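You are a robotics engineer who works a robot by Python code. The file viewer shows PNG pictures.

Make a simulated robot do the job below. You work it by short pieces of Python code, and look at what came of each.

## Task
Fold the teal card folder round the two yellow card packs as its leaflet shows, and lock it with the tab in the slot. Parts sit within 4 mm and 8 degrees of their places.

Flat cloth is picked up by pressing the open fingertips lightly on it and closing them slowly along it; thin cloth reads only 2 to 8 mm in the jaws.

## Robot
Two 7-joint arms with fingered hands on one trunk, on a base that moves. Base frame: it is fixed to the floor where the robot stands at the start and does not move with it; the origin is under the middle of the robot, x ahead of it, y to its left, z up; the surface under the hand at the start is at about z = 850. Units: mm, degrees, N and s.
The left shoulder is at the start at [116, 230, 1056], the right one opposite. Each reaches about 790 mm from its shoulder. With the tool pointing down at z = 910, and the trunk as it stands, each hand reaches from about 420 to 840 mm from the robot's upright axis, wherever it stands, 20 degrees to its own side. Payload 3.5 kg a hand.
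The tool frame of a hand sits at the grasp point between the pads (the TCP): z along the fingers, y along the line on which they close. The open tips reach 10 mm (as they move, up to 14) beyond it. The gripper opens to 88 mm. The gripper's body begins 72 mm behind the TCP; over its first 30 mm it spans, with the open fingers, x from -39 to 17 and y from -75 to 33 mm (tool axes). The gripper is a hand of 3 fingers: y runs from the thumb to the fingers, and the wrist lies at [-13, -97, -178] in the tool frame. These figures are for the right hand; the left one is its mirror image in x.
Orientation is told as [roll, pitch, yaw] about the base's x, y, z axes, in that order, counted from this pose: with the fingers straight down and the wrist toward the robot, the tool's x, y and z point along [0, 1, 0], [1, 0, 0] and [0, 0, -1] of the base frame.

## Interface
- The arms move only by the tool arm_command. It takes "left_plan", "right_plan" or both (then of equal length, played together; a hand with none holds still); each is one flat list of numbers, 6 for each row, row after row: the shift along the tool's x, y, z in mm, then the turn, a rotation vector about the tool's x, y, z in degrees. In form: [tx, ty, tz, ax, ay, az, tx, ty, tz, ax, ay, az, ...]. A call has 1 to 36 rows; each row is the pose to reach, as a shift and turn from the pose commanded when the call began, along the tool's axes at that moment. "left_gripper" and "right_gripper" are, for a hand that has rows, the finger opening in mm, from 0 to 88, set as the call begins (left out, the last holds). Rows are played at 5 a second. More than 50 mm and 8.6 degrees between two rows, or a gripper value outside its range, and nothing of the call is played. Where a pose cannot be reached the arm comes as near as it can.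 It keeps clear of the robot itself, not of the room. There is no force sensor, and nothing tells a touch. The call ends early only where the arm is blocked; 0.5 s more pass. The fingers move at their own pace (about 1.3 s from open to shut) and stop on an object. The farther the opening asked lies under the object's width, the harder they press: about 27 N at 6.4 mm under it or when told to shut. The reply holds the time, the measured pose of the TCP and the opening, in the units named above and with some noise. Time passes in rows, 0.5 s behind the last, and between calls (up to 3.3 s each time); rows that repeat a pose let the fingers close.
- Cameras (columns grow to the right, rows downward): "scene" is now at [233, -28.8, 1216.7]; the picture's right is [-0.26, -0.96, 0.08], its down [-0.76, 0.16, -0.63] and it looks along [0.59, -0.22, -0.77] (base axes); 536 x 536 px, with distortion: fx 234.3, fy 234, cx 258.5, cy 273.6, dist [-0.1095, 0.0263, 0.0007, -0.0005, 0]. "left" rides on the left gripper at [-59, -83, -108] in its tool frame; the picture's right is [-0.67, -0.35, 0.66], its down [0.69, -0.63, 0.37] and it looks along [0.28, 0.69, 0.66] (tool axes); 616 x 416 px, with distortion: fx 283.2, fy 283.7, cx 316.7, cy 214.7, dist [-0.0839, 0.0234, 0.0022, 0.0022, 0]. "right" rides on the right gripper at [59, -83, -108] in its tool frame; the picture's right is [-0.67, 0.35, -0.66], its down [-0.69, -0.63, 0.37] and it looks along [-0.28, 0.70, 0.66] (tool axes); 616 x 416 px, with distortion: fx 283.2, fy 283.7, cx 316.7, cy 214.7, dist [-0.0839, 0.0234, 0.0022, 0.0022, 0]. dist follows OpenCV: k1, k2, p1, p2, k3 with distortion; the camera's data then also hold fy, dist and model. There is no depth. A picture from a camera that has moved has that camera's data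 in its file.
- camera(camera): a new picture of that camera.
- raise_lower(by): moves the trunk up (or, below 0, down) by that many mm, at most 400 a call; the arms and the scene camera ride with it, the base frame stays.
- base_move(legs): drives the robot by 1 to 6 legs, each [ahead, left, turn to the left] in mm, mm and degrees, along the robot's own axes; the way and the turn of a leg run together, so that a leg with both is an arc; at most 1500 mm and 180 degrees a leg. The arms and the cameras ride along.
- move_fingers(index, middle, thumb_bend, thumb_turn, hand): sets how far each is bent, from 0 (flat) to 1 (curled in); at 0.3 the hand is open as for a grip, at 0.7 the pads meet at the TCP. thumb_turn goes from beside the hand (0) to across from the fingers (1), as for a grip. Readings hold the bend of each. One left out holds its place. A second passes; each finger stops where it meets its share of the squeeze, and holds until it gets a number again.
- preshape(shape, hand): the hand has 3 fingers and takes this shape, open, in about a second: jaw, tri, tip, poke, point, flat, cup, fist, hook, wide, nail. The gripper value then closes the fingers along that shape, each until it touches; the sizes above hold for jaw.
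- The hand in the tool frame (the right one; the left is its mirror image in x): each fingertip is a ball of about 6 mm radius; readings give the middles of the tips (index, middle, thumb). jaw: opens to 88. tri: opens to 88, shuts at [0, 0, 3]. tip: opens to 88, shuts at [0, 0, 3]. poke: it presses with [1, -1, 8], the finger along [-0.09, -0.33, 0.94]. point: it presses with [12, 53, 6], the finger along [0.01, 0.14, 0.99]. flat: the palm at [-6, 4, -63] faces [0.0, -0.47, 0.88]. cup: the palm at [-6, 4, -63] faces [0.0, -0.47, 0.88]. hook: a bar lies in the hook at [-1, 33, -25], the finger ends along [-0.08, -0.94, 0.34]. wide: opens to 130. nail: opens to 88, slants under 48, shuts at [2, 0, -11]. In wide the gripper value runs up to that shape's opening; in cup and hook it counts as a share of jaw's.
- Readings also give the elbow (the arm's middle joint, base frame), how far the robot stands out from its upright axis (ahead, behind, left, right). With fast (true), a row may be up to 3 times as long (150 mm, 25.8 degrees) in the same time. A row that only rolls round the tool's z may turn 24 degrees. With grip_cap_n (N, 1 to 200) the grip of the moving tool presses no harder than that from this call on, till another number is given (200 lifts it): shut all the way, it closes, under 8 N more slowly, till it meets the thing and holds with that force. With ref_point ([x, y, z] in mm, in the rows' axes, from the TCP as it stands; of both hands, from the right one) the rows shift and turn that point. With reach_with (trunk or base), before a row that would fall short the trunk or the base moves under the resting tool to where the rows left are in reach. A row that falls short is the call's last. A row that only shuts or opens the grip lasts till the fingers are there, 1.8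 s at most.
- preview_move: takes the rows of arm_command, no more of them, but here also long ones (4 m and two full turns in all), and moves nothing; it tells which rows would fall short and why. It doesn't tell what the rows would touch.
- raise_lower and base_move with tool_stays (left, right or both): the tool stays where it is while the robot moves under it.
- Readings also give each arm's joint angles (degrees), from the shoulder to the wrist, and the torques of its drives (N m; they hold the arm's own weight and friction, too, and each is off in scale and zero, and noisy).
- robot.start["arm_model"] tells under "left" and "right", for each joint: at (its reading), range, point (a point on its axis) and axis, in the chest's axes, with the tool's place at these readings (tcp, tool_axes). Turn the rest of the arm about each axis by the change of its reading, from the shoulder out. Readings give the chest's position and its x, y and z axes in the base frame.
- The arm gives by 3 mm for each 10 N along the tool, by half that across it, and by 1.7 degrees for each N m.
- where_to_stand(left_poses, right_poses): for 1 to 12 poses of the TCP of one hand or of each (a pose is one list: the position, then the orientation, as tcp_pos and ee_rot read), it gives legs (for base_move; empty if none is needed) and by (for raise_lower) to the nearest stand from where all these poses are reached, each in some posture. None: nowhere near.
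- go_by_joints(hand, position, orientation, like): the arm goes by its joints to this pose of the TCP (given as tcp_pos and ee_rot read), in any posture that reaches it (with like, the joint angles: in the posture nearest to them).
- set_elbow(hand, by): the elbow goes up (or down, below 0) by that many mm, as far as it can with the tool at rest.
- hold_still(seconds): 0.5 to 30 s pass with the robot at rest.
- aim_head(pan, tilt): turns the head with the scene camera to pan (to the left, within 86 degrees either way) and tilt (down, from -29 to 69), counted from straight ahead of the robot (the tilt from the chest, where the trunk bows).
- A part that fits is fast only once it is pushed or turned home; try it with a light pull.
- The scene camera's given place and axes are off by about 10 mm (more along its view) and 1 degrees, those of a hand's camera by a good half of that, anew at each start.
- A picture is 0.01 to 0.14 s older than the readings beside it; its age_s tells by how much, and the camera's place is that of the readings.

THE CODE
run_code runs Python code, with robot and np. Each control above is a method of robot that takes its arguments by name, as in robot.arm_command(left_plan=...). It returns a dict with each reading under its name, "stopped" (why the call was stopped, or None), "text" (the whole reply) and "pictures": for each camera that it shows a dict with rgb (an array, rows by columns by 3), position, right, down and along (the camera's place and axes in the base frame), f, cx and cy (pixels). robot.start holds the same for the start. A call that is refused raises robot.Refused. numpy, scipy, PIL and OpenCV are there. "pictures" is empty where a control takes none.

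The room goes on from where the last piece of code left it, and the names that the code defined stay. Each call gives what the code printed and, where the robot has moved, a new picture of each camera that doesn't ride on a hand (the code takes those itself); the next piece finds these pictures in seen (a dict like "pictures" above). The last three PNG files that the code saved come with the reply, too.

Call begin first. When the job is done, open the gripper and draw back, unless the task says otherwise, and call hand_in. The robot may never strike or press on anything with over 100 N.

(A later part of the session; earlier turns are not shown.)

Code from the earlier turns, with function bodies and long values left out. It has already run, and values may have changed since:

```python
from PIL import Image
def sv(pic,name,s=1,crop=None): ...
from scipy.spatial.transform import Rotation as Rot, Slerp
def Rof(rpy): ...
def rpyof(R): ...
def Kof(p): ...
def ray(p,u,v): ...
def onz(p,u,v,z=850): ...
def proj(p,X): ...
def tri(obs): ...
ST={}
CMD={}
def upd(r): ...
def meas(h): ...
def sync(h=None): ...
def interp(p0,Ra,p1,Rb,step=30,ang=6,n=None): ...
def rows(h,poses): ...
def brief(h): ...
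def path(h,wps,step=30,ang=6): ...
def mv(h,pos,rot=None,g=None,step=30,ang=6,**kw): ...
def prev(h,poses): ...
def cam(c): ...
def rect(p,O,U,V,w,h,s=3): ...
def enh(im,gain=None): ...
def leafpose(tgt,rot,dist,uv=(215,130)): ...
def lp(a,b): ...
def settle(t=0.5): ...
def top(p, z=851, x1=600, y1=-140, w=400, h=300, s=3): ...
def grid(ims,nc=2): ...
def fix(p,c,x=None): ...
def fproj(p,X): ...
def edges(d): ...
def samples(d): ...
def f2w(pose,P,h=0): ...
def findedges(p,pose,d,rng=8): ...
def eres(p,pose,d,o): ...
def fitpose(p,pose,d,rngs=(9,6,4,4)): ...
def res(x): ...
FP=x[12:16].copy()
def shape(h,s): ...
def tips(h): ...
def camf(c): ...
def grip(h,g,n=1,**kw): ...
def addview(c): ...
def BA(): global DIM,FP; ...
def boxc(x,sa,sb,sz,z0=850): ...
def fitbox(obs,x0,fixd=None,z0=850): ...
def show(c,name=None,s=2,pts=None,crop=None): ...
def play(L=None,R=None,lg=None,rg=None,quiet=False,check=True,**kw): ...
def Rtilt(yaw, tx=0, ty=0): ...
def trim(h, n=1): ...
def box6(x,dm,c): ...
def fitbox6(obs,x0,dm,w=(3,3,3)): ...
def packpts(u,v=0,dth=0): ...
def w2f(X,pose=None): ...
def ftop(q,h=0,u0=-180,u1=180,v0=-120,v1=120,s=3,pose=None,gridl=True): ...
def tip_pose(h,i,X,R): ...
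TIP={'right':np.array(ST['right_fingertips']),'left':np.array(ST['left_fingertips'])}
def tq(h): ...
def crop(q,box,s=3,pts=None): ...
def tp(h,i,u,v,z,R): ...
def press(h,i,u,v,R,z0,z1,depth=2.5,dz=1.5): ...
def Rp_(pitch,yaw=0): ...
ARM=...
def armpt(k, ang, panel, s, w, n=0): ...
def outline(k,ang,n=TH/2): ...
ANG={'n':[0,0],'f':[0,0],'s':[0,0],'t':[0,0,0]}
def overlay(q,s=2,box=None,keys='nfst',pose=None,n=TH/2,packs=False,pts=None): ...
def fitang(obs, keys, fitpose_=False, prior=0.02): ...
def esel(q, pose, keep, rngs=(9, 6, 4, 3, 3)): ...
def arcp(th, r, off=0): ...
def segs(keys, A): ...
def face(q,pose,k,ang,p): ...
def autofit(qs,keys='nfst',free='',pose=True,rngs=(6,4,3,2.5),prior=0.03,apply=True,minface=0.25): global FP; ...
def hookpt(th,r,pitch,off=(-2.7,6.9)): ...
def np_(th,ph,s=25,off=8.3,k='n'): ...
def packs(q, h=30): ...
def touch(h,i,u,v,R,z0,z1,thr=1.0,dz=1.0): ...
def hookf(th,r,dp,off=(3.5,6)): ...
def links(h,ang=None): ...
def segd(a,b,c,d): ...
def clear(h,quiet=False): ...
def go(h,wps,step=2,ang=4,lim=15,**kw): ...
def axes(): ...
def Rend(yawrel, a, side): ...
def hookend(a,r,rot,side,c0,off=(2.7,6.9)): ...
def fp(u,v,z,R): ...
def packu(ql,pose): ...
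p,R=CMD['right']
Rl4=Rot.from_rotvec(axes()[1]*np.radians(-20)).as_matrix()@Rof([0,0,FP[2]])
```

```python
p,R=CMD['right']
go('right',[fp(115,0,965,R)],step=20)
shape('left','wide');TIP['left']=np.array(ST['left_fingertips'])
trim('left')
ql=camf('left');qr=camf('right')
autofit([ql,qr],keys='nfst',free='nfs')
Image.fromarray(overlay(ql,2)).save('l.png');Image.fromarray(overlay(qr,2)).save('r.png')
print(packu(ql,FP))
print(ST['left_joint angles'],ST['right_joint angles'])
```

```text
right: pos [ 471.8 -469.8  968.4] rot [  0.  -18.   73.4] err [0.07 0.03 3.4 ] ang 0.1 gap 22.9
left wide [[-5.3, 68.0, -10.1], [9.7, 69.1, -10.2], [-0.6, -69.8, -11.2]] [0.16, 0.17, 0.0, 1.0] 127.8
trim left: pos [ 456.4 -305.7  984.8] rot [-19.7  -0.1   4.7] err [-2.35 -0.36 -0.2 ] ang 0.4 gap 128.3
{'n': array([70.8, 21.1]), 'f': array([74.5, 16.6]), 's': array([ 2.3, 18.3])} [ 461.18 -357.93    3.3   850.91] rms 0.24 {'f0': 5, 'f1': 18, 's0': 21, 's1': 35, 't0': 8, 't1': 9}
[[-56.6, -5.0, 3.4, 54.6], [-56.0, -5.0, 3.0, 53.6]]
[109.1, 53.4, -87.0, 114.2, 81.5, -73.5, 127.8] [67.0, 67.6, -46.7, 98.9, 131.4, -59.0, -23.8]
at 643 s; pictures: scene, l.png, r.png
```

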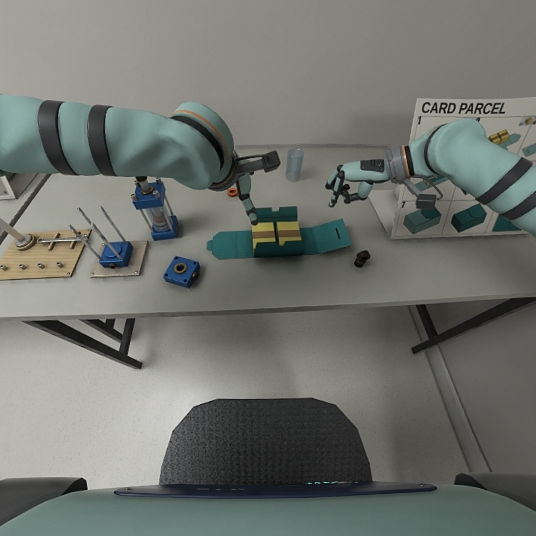

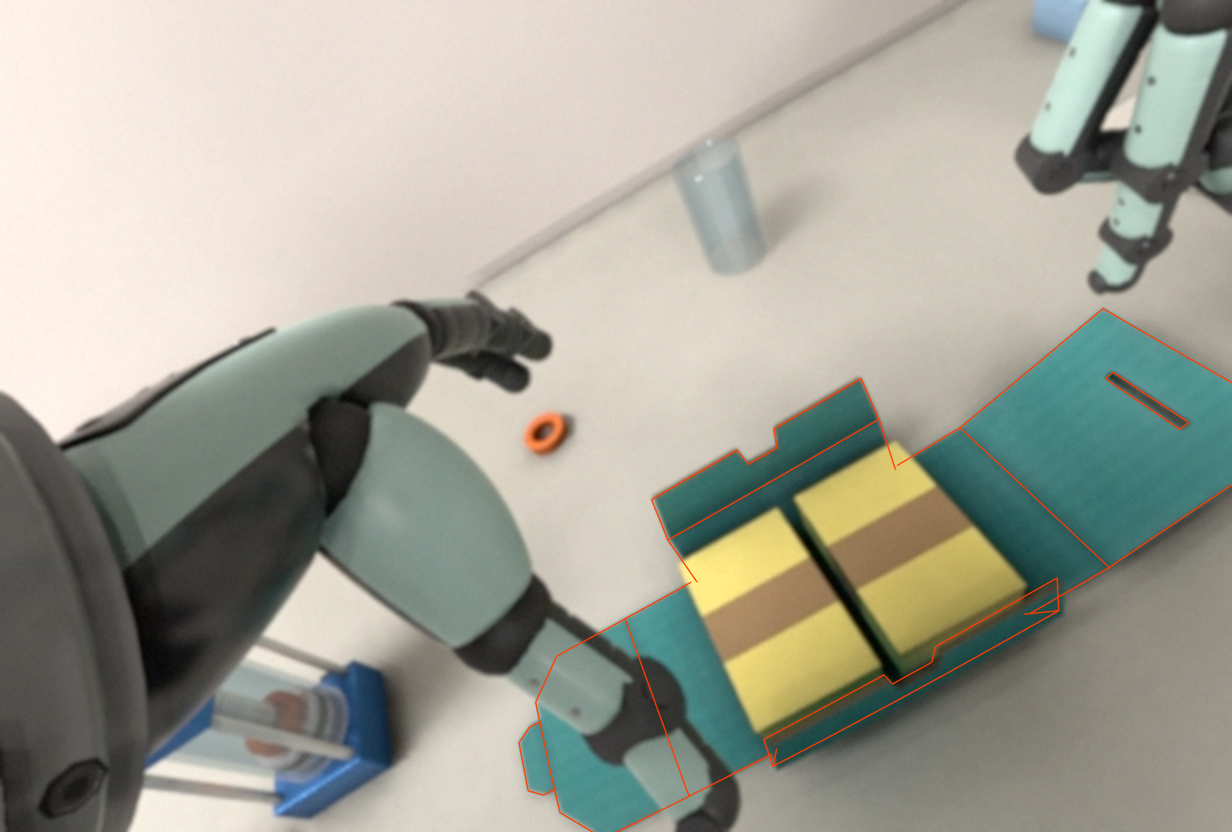

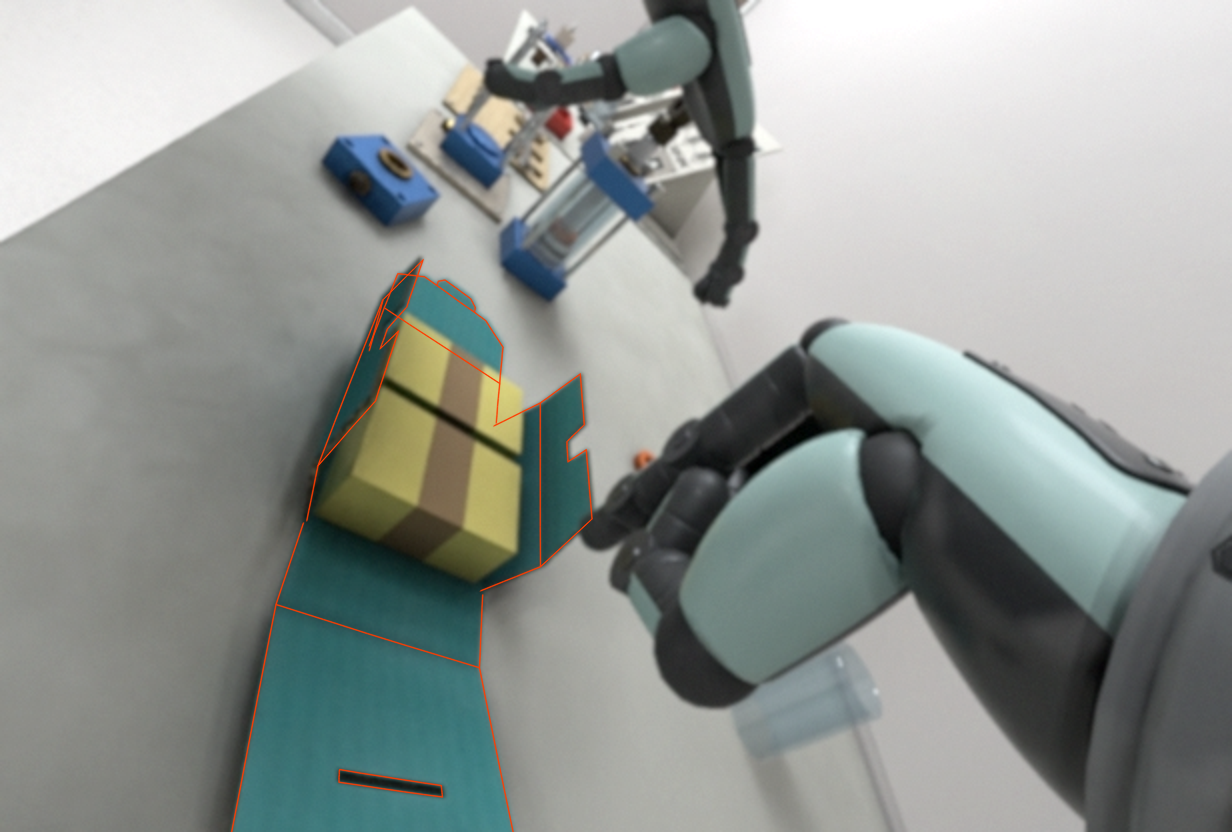

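```python
Rl4=Rot.from_rotvec(axes()[1]*np.radians(-20)).as_matrix()@Rof([0,0,FP[2]])
go('left',[fp(-33,0,930,Rl4)],step=12)
trim('left')
print(w2f(tips('left')))
go('left',[fp(-33,0,895,Rl4)],step=7)
print(w2f(tips('left')),tq('left'))
p,R=CMD['right']
go('right',[fp(110,25,935,R)],step=15)
ql=camf('left');qr=camf('right')
Image.fromarray(overlay(ql,1.5)).save('l.png');Image.fromarray(overlay(qr,1.5)).save('r.png')
clear('left')
```

```text
left: pos [ 457.7 -323.7  930.9] rot [-20.1   0.1   3.7] err [-1.58  1.29  0.9 ] ang 0.4 gap 128.4
trim left: pos [ 459.7 -324.5  929.8] rot [-20.1   0.1   3.1] err [ 0.42  0.49 -0.2 ] ang 0.2 gap 128.4
[[-31.94  71.97  91.58]
 [-46.29  69.81  85.38]
 [-37.09 -70.01  92.04]]
left: pos [ 458.2 -326.2  893.8] rot [-20.    0.3   3.1] err [-1.08 -1.21 -1.2 ] ang 0.4 gap 128.4
[[-30.31  70.42  55.33]
 [-44.67  68.23  49.16]
 [-35.8  -72.16  56.07]] [9.01 3.62 6.07 0.52]
right: pos [ 494.  -467.5  938.3] rot [  0.2 -17.9  73.4] err [ 1.54 -1.19  3.3 ] ang 0.2 gap 22.9
left elbow [ 301.   10. 1150.] clear [(96, 'fore0', 'rod2'), (108, 'fore', 'rod2'), (112, 'fore0', 'rod1')]
at 648 s; pictures: scene, l.png, r.png
```

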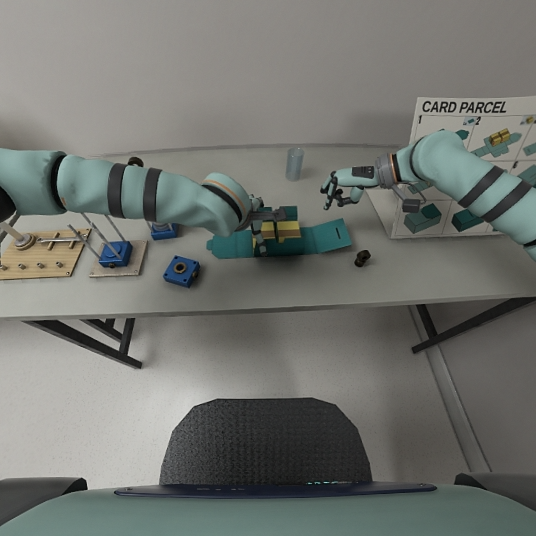

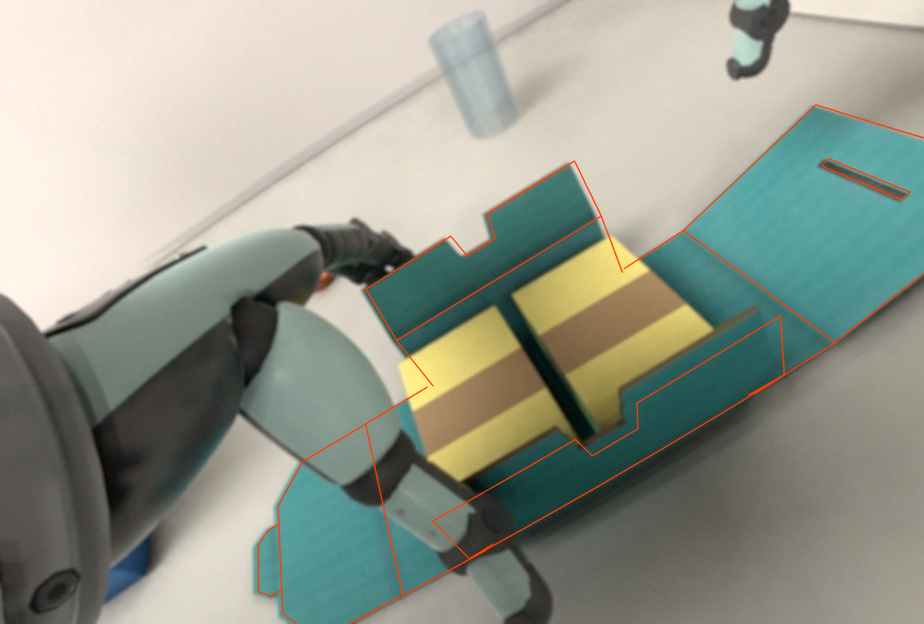

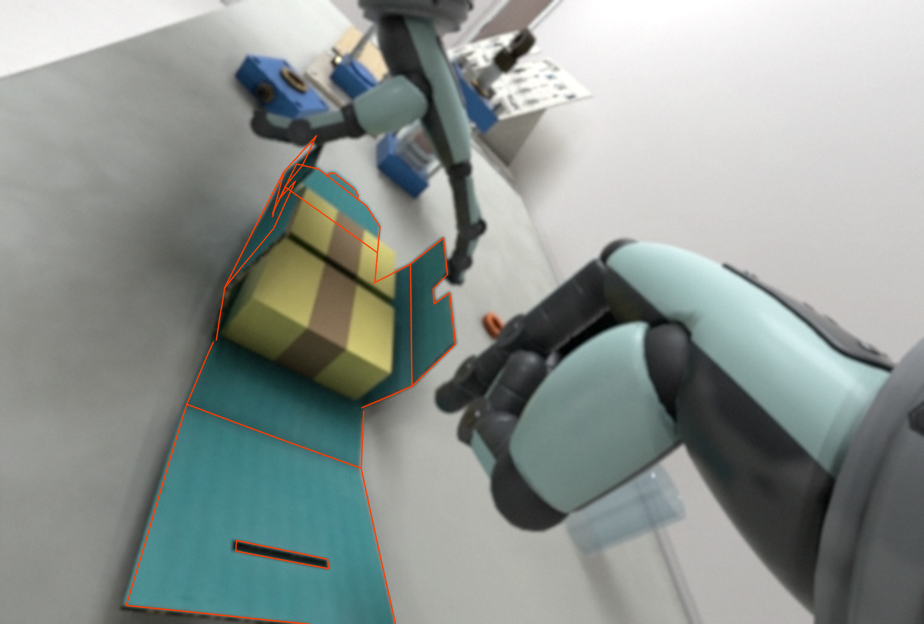

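```python
ANG['n']=[68,30]
for g,z,u in [(110,901,-34),(94,905,-35),(80,908,-36),(68,910,-36.5)]:
    P=path('left',[fp(u,0,z,Rl4)],3,4);P=P+[P[-1]]
    play(L=P,lg=g,quiet=True)
    print(g,ST['left_finger_gap'],w2f(tips('left')).round(1).tolist(),ST['left_bend'],tq('left'))
ql=show('left',s=1.5);qr=show('right',s=1.5)
```

```text
110 112.0 [[-30.1, 58.7, 54.0], [-42.9, 59.4, 48.3], [-35.4, -62.5, 53.7]] [0.24, 0.23, 0.0, 1.0] [9.4  3.55 6.35 0.  ]
94 94.6 [[-27.5, 49.4, 53.9], [-40.5, 50.4, 48.6], [-33.1, -47.1, 52.7]] [0.32, 0.3, 0.38, 0.98] [9.53 4.45 6.26 0.09]
80 77.4 [[-28.0, 38.4, 54.4], [-42.0, 41.9, 52.0], [-34.0, -43.7, 55.5]] [0.37, 0.37, 0.35, 0.98] [9.48 3.86 6.29 0.09]
68 71.5 [[-29.9, 33.6, 54.1], [-42.0, 35.1, 50.4], [-33.2, -33.4, 51.6]] [0.44, 0.42, 0.36, 0.99] [ 9.54  4.16  6.26 -0.65]
at 654 s; pictures: scene, l.png, r.png
```

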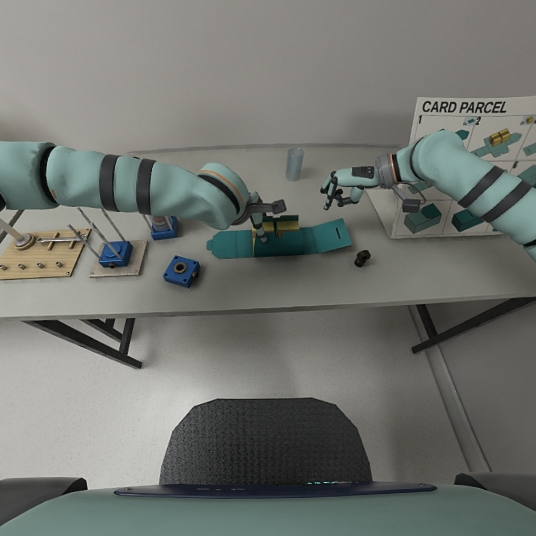

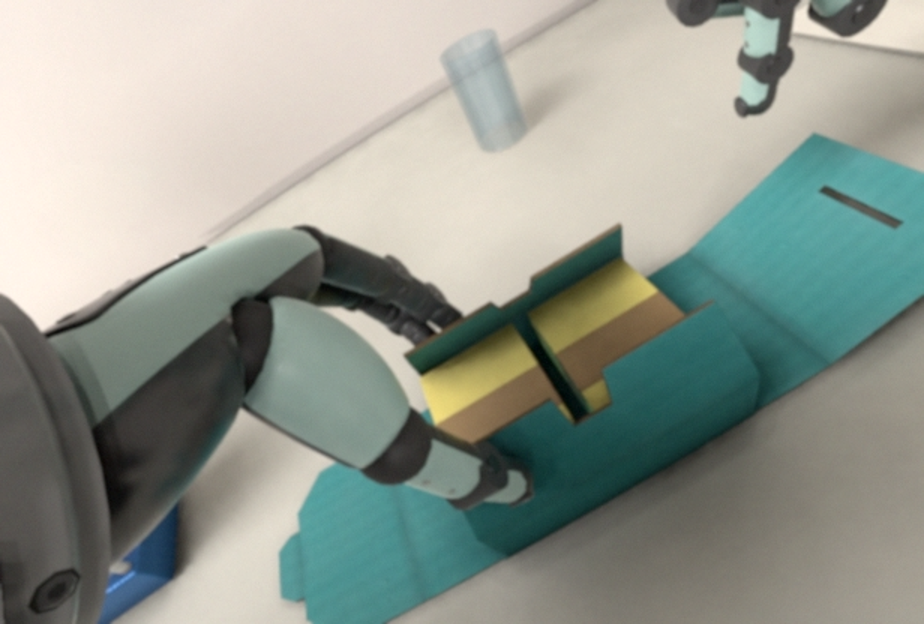

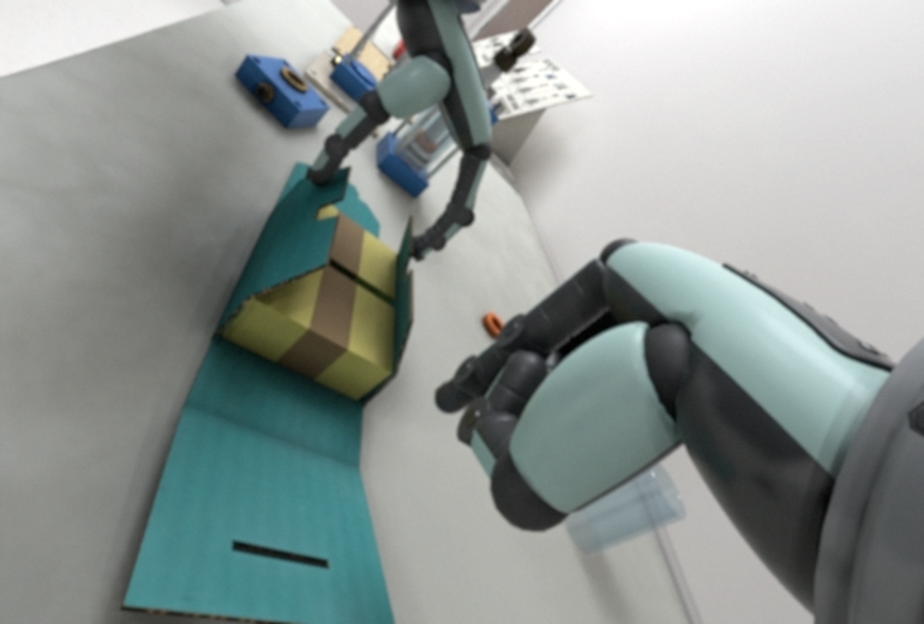

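```python
for g,z,u in [(58,910,-38),(48,908,-39)]:
    P=path('left',[fp(u,0,z,Rl4)],2,4);P=P+[P[-1]]
    play(L=P,lg=g,quiet=True)
    print(g,ST['left_finger_gap'],w2f(tips('left')).round(1).tolist(),ST['left_bend'],tq('left'))
ql=show('left',s=1.5);qr=show('right',s=1.5)
```

```text
58 63.9 [[-29.4, 33.7, 56.1], [-43.4, 34.1, 51.3], [-34.4, -34.4, 55.2]] [0.44, 0.43, 0.4, 0.99] [ 9.27  4.41  6.12 -0.51]
48 63.1 [[-30.8, 32.8, 54.8], [-45.3, 33.7, 50.2], [-36.4, -34.8, 54.1]] [0.45, 0.44, 0.41, 0.99] [ 8.57  3.6   5.56 -0.49]
at 656 s; pictures: scene, l.png, r.png
```

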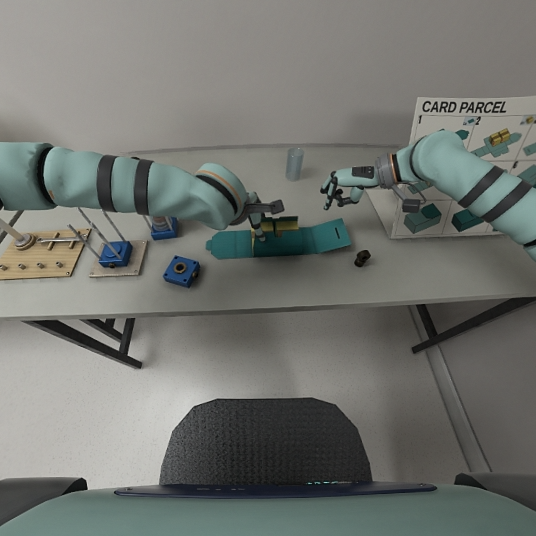

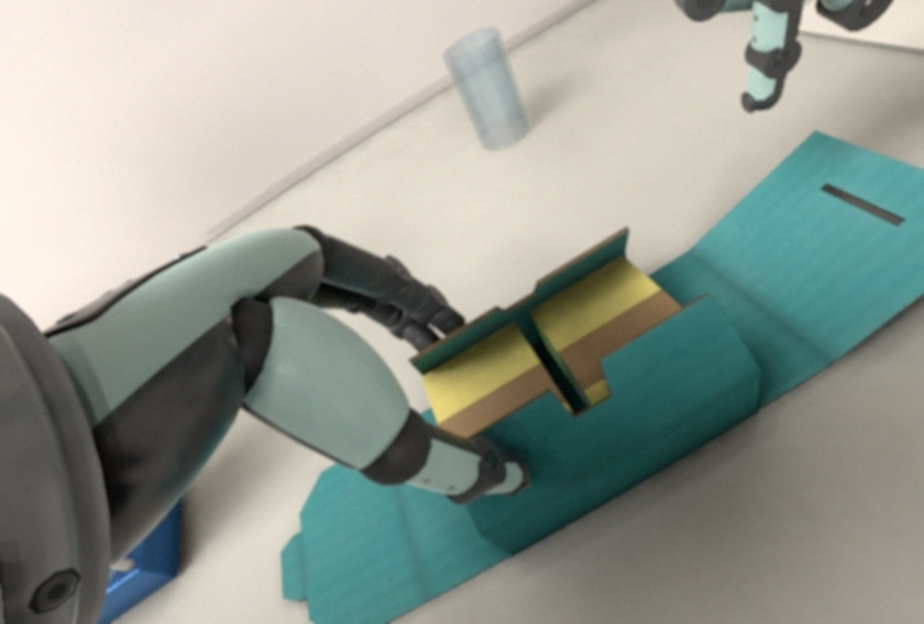

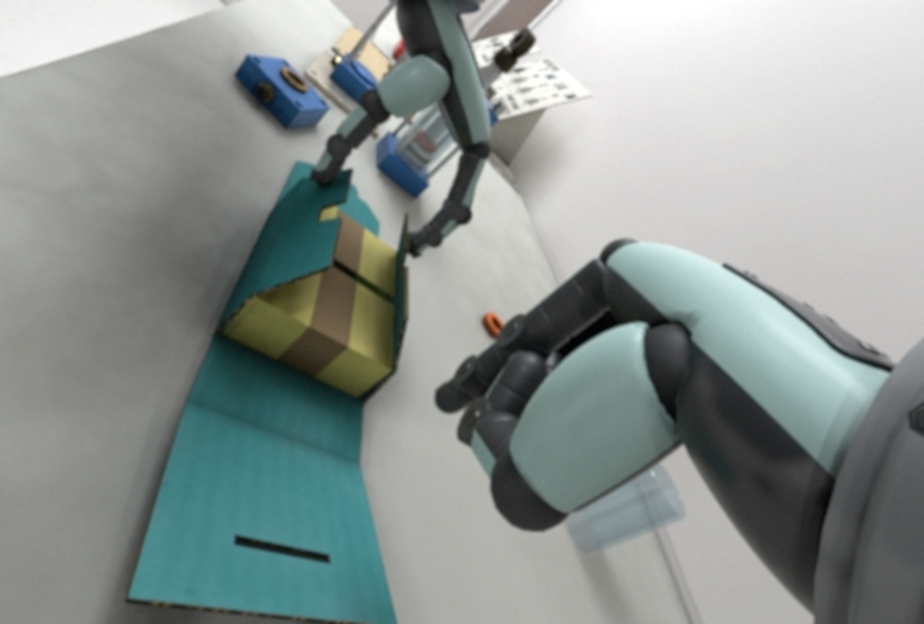

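```python
for g,z,u in [(40,905,-39),(36,902,-39)]:
    P=path('left',[fp(u,0,z,Rl4)],1.5,4);P=P+[P[-1]]*2
    play(L=P,lg=g,quiet=True)
    print(g,ST['left_finger_gap'],w2f(tips('left')).round(1).tolist(),ST['left_bend'],tq('left'),brief('left'))
ql=show('left',s=1.5);qr=show('right',s=1.5)
```

```text
40 61.8 [[-31.3, 32.0, 51.4], [-44.7, 32.9, 48.2], [-35.6, -33.9, 50.4]] [0.45, 0.44, 0.41, 0.99] [7.76 3.52 4.26 0.64] left: pos [ 457.9 -319.8  904.9] rot [-20.1   0.    3.1] err [-1.03 -0.8  -0.1 ] ang 0.2 gap 61.8
36 60.6 [[-32.9, 32.0, 51.4], [-45.4, 34.1, 47.6], [-36.6, -31.5, 50.5]] [0.46, 0.44, 0.42, 0.99] [7.08 3.39 3.34 0.75] left: pos [ 459.  -319.   904.3] rot [-20.2   0.    3. ] err [ 0.07 -0.    2.3 ] ang 0.4 gap 60.6
at 657 s; pictures: scene, l.png, r.png
```

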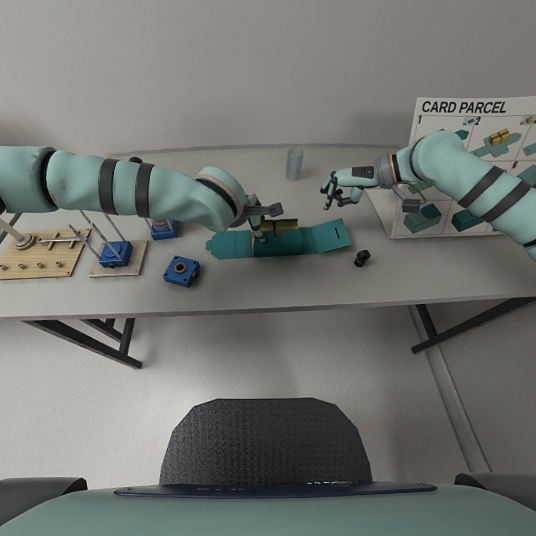

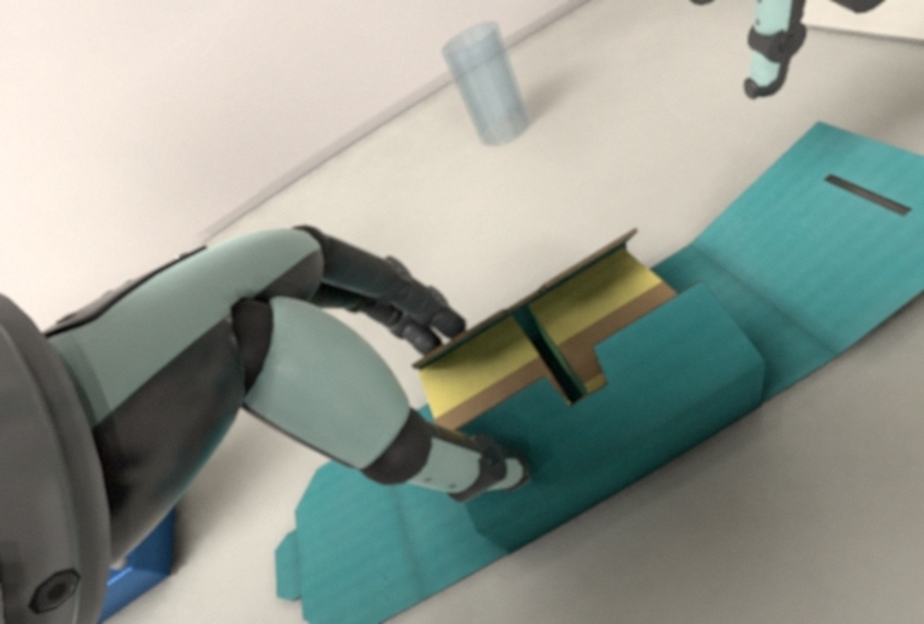

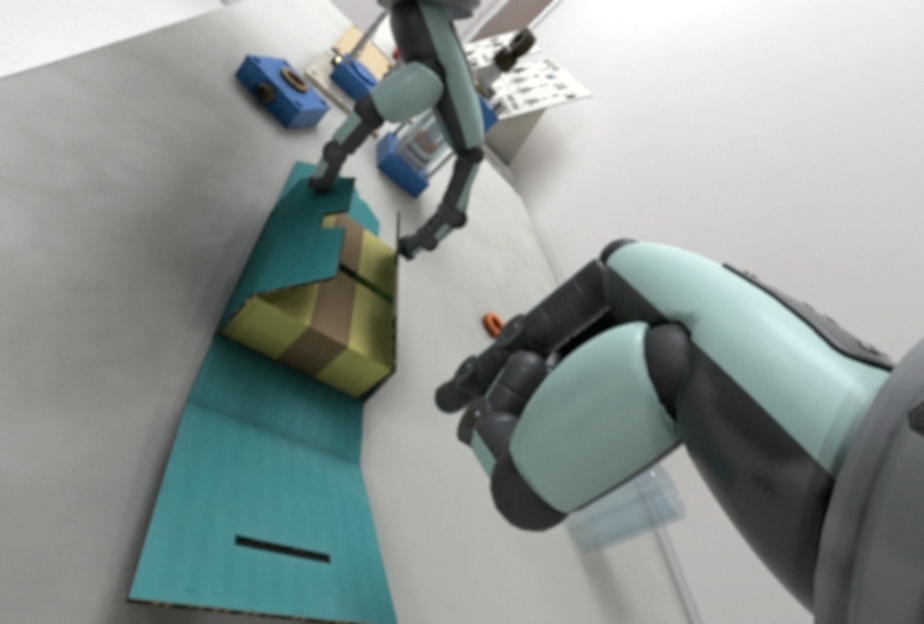

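```python
for g,z,u in [(44,903,-39)]:
    P=path('left',[fp(u,0,z,Rl4)],1.5,4);P=P+[P[-1]]*4
    play(L=P,lg=g,quiet=True,grip_cap_n=24)
    print(g,ST['left_finger_gap'],w2f(tips('left')).round(1).tolist(),ST['left_bend'],tq('left'),brief('left'))
ql=show('left',s=1.5);qr=show('right',s=1.5)
```

```text
44 60.7 [[-33.2, 31.9, 51.5], [-45.7, 33.9, 47.6], [-36.9, -31.7, 50.6]] [0.46, 0.44, 0.42, 0.99] [7.88 3.42 4.4  0.37] left: pos [ 458.8 -318.7  904.4] rot [-20.2   0.1   3. ] err [-0.13  0.3   1.4 ] ang 0.4 gap 60.7
at 659 s; pictures: scene, l.png, r.png
```

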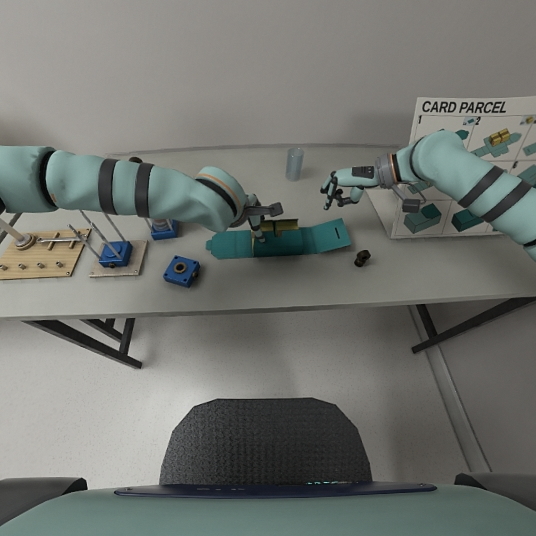

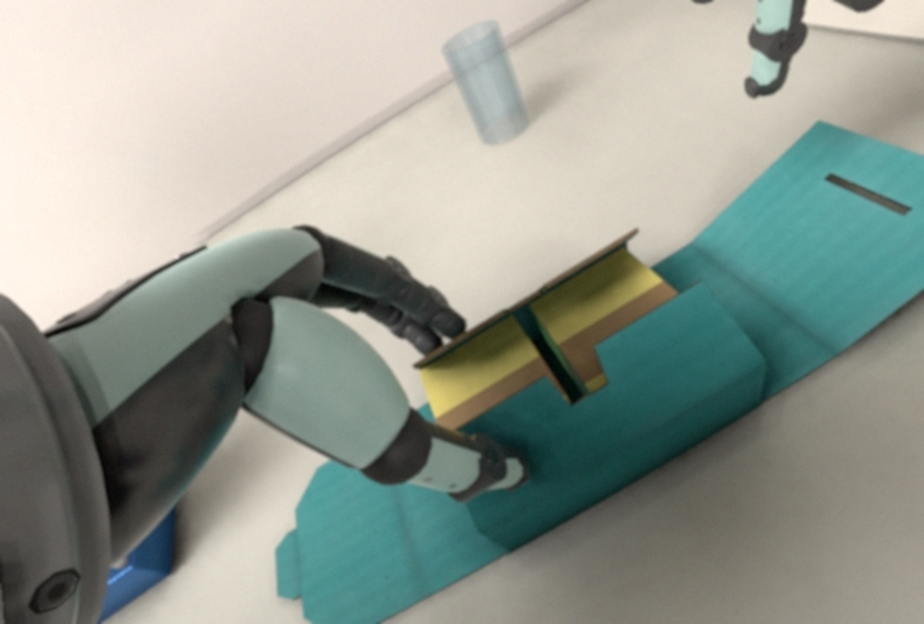

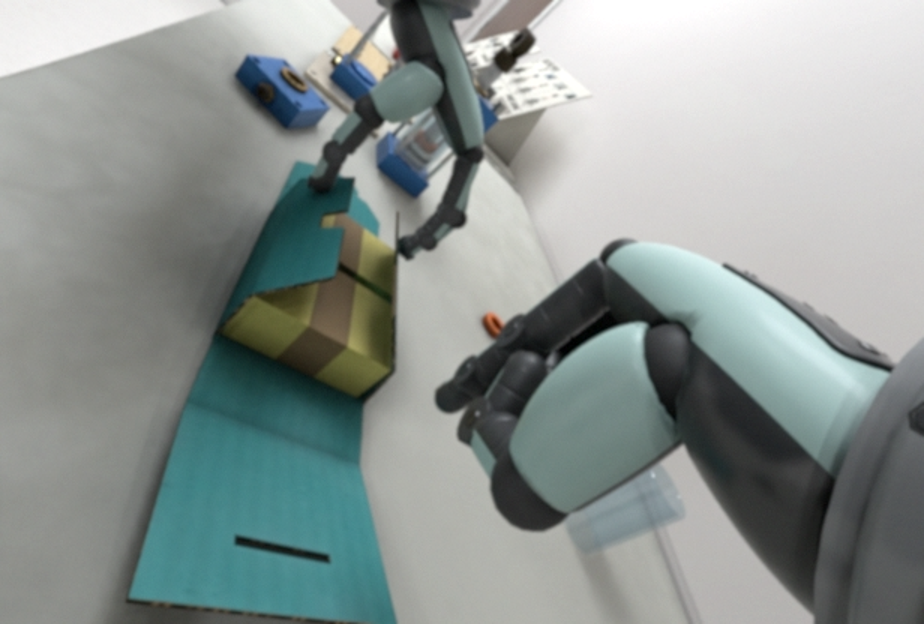

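```python
r=upd(robot.move_fingers(index=0.52,middle=0.52,thumb_bend=0.52,hand='left'))
print(ST['left_finger_gap'],w2f(tips('left')).round(1).tolist(),ST['left_bend'],tq('left'),brief('left'))
ql=show('left',s=1.5);qr=show('right',s=1.5)
```

```text
41.0 [[-34.0, 26.9, 52.5], [-46.5, 31.0, 46.0], [-38.7, -28.9, 51.0]] [0.52, 0.47, 0.5, 0.99] [7.56 2.88 4.66 1.09] left: pos [ 459.9 -318.3  903.7] rot [-20.2  -0.1   3. ] err [0.97 0.7  0.7 ] ang 0.4 gap 41.0
at 659 s; pictures: scene, l.png, r.png
```

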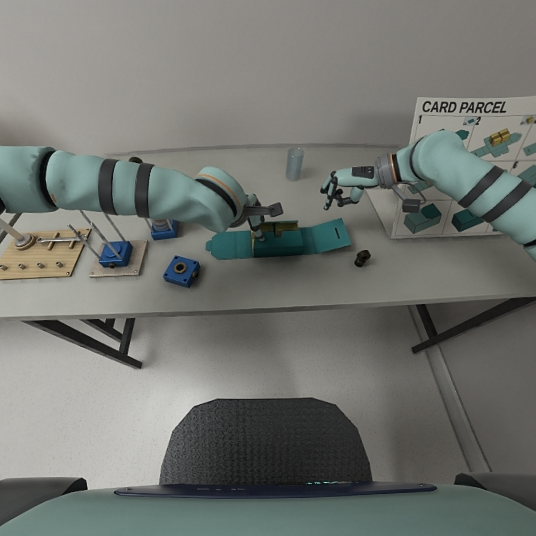

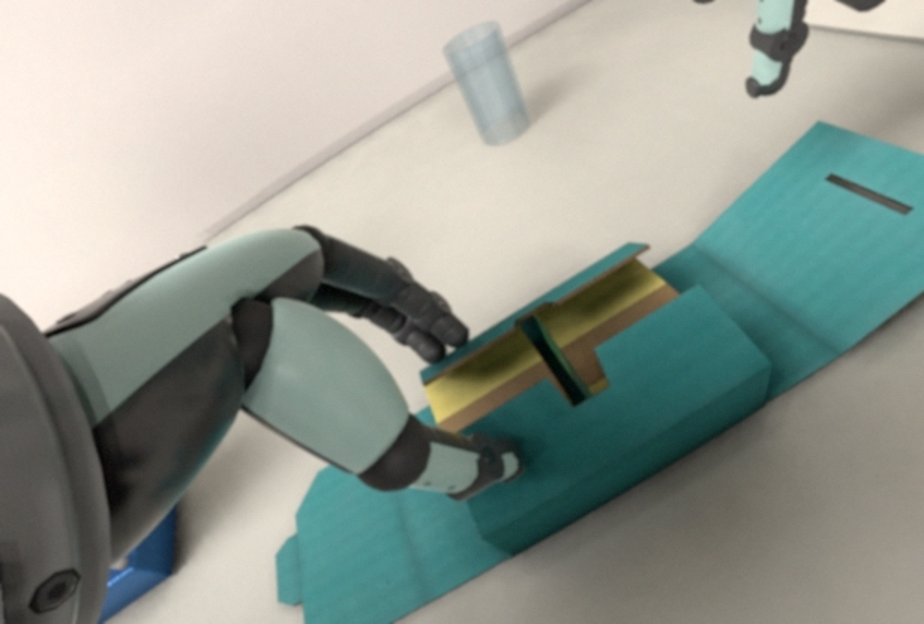

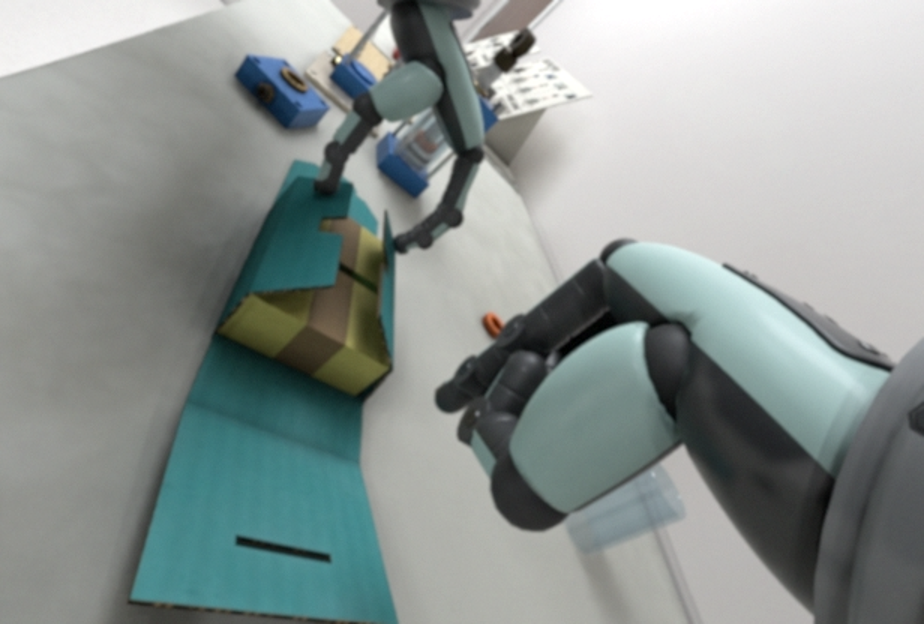

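```python
for b in (0.56,0.59):
    r=upd(robot.move_fingers(index=b,middle=b,thumb_bend=b,hand='left'))
    print(ST['left_finger_gap'],w2f(tips('left')).round(1).tolist(),ST['left_bend'],tq('left'),brief('left'))
ql=show('left',s=1.5);qr=show('right',s=1.5)
```

```text
27.8 [[-34.0, 20.3, 51.2], [-48.3, 22.9, 46.1], [-37.3, -21.7, 50.2]] [0.56, 0.55, 0.55, 1.0] [7.67 2.95 4.43 1.  ] left: pos [ 458.1 -318.4  903.5] rot [-20.   -0.1   3.2] err [-0.83  0.6   0.5 ] ang 0.1 gap 27.8
21.1 [[-30.8, 17.4, 50.7], [-43.8, 14.5, 45.9], [-35.7, -18.9, 50.1]] [0.59, 0.61, 0.59, 1.0] [8.82 2.79 5.79 0.83] left: pos [ 458.3 -320.9  902.7] rot [-20.    0.    3.2] err [-0.63 -1.9  -0.3 ] ang 0.1 gap 21.1
at 661 s; pictures: scene, l.png, r.png
```

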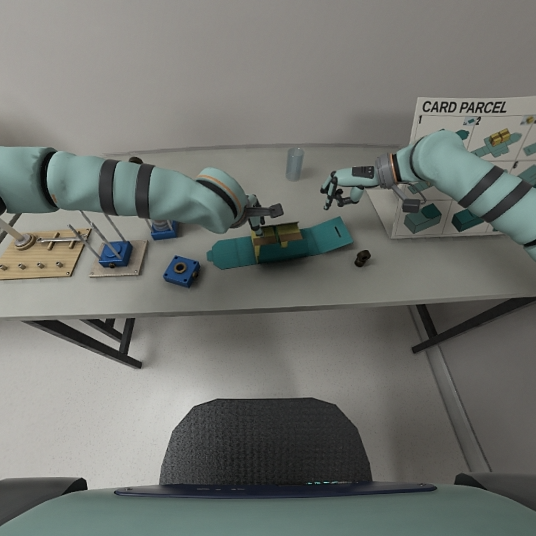

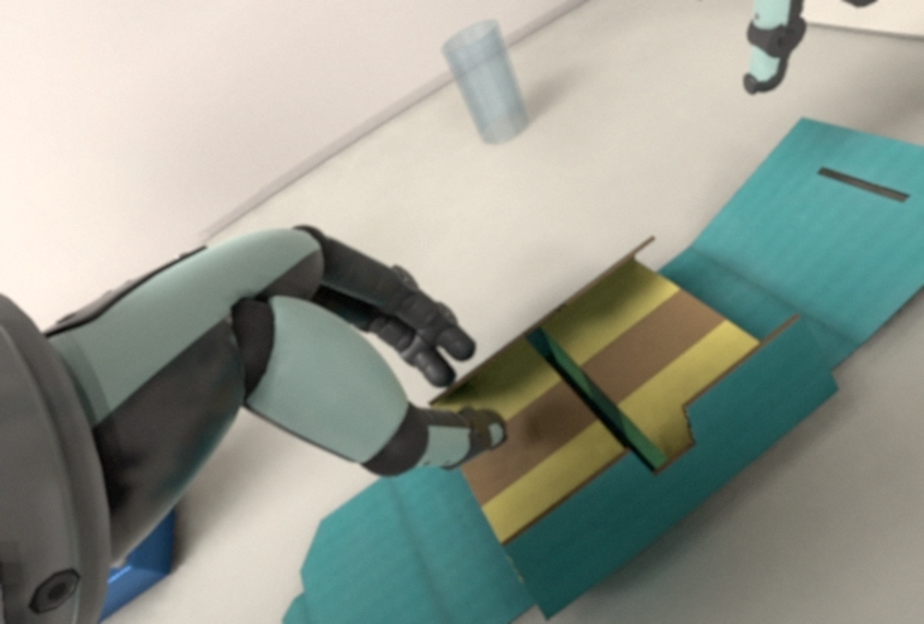

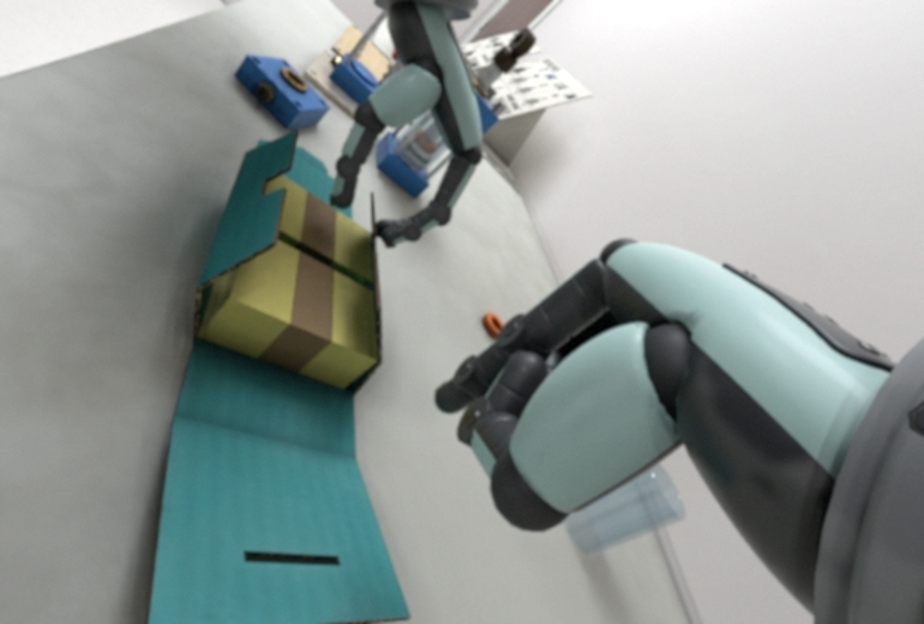

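```python
p,R=CMD['left']
go('left',[(p+[4,0,6],R),(p+[8,0,40],R),(p+[0,0,70],R)],step=6)
shape('left','wide');TIP['left']=np.array(ST['left_fingertips'])
ql=camf('left');qr=camf('right')
FPold=FP.copy()
FP=np.array([FP[0]-9,FP[1],FP[2]+8,FP[3]]);ANG['n']=[68,50];ANG['f']=[72,45]
Image.fromarray(overlay(ql,2)).save('l.png');Image.fromarray(overlay(qr,2)).save('r.png')
```

```text
left: pos [ 459.2 -319.9  973.2] rot [-20.1   0.    3.1] err [ 0.27 -0.9   0.2 ] ang 0.2 gap 21.8
left wide [[-4.5, 42.1, 4.2], [8.5, 37.0, 4.3], [0.4, -39.6, 2.9]] [0.37, 0.41, 0.41, 0.99] 69.8
at 666 s; pictures: scene, l.png, r.png
```

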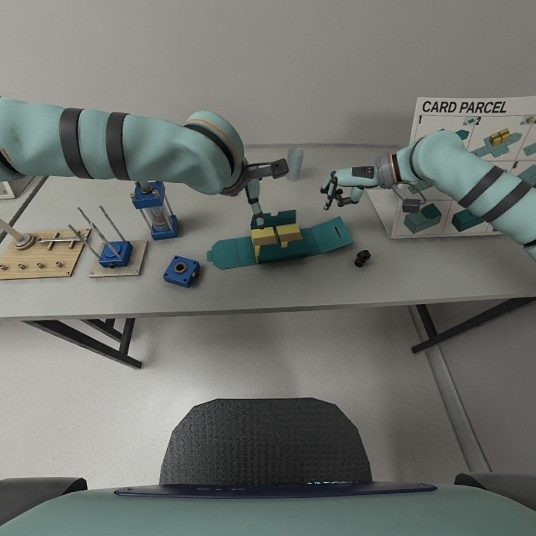

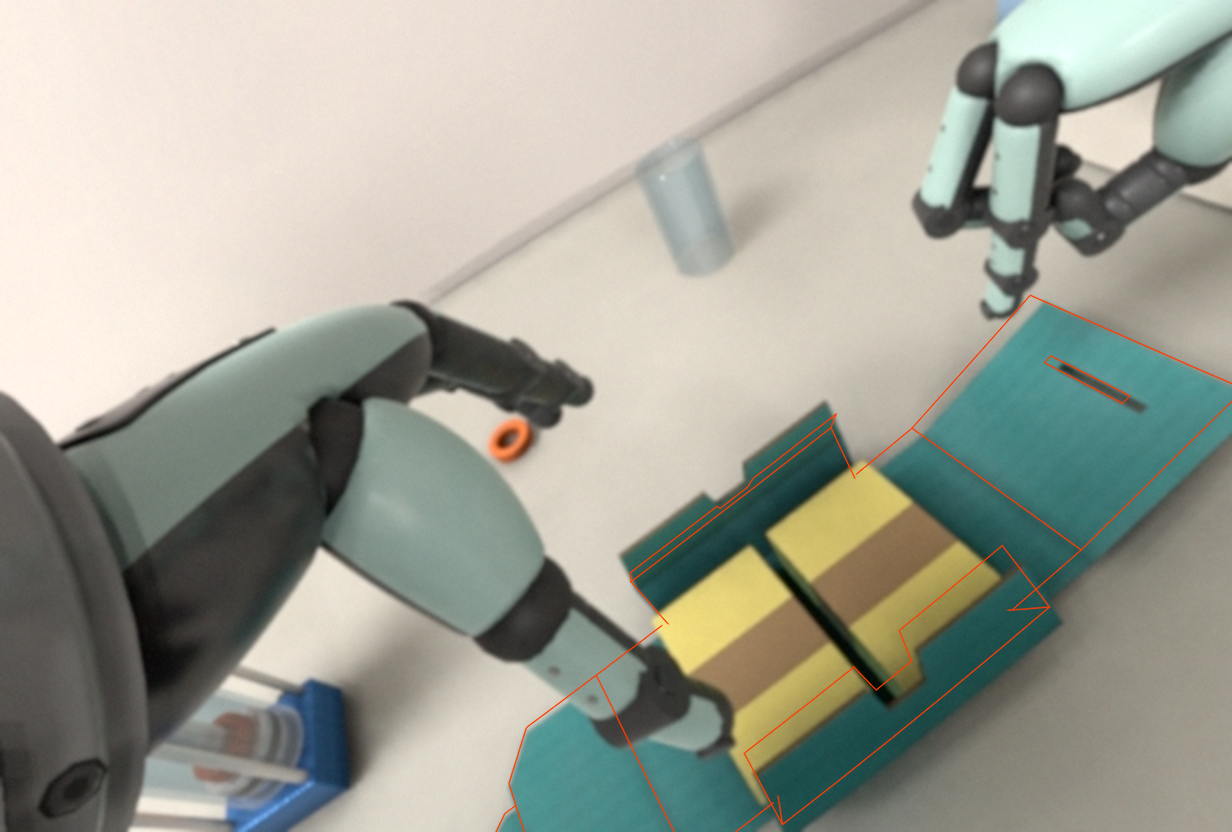

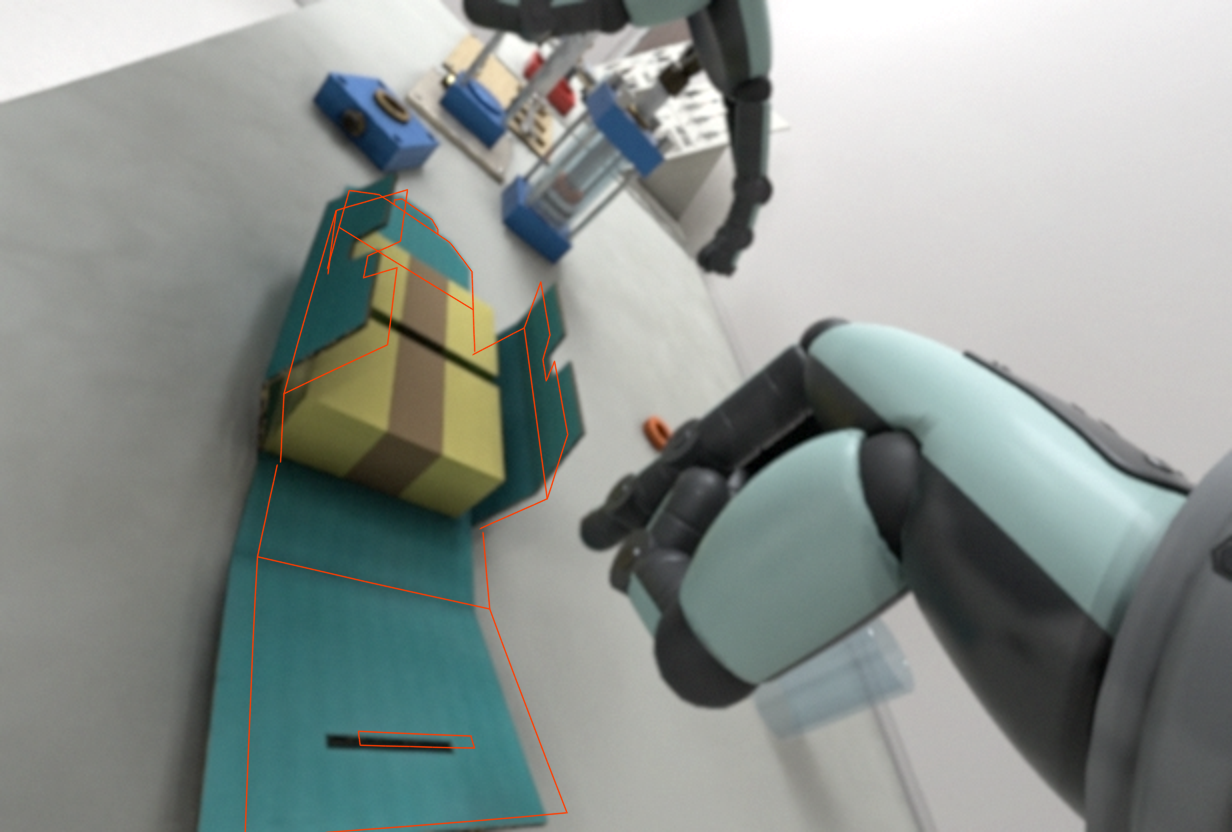

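```python
FP=np.array([FP[0]-5,FP[1],FP[2]-1,FP[3]]);ANG['n']=[66,48];ANG['f']=[64,38]
robot_r=grip('left',130,6)
TIP['left']=np.array(ST['left_fingertips'])
ql=camf('left');qr=camf('right')
autofit([ql,qr],keys='st',free='s')
autofit([ql,qr],keys='nfst',free='nfs')
Image.fromarray(overlay(ql,2)).save('l.png');Image.fromarray(overlay(qr,2)).save('r.png')
print(packu(ql,FP))
```

```text
left gap 129.3 [[-4.9, 70.0, -12.9], [9.0, 70.8, -11.8], [0.5, -71.0, -12.8]] [0.13, 0.15, 0.0, 1.0]
{'s': array([-0.1, 21.3])} [ 447.68 -358.9    10.41  850.91] rms 0.28 {'s0': 17, 's1': 43, 't0': 3, 't1': 13}
{'n': array([72.7, 36.2]), 'f': array([71.5, 28.6]), 's': array([ 0.1, 21. ])} [ 447.57 -358.59   10.41  850.91] rms 0.31 {'n1': 6, 'f0': 5, 'f1': 25, 's0': 17, 's1': 44, 't0': 2, 't1': 14}
[[-57.6, -6.0, 2.0, 53.4], [-69.0, -57.0, -6.0, 2.4, 53.2]]
at 668 s; pictures: scene, l.png, r.png
```

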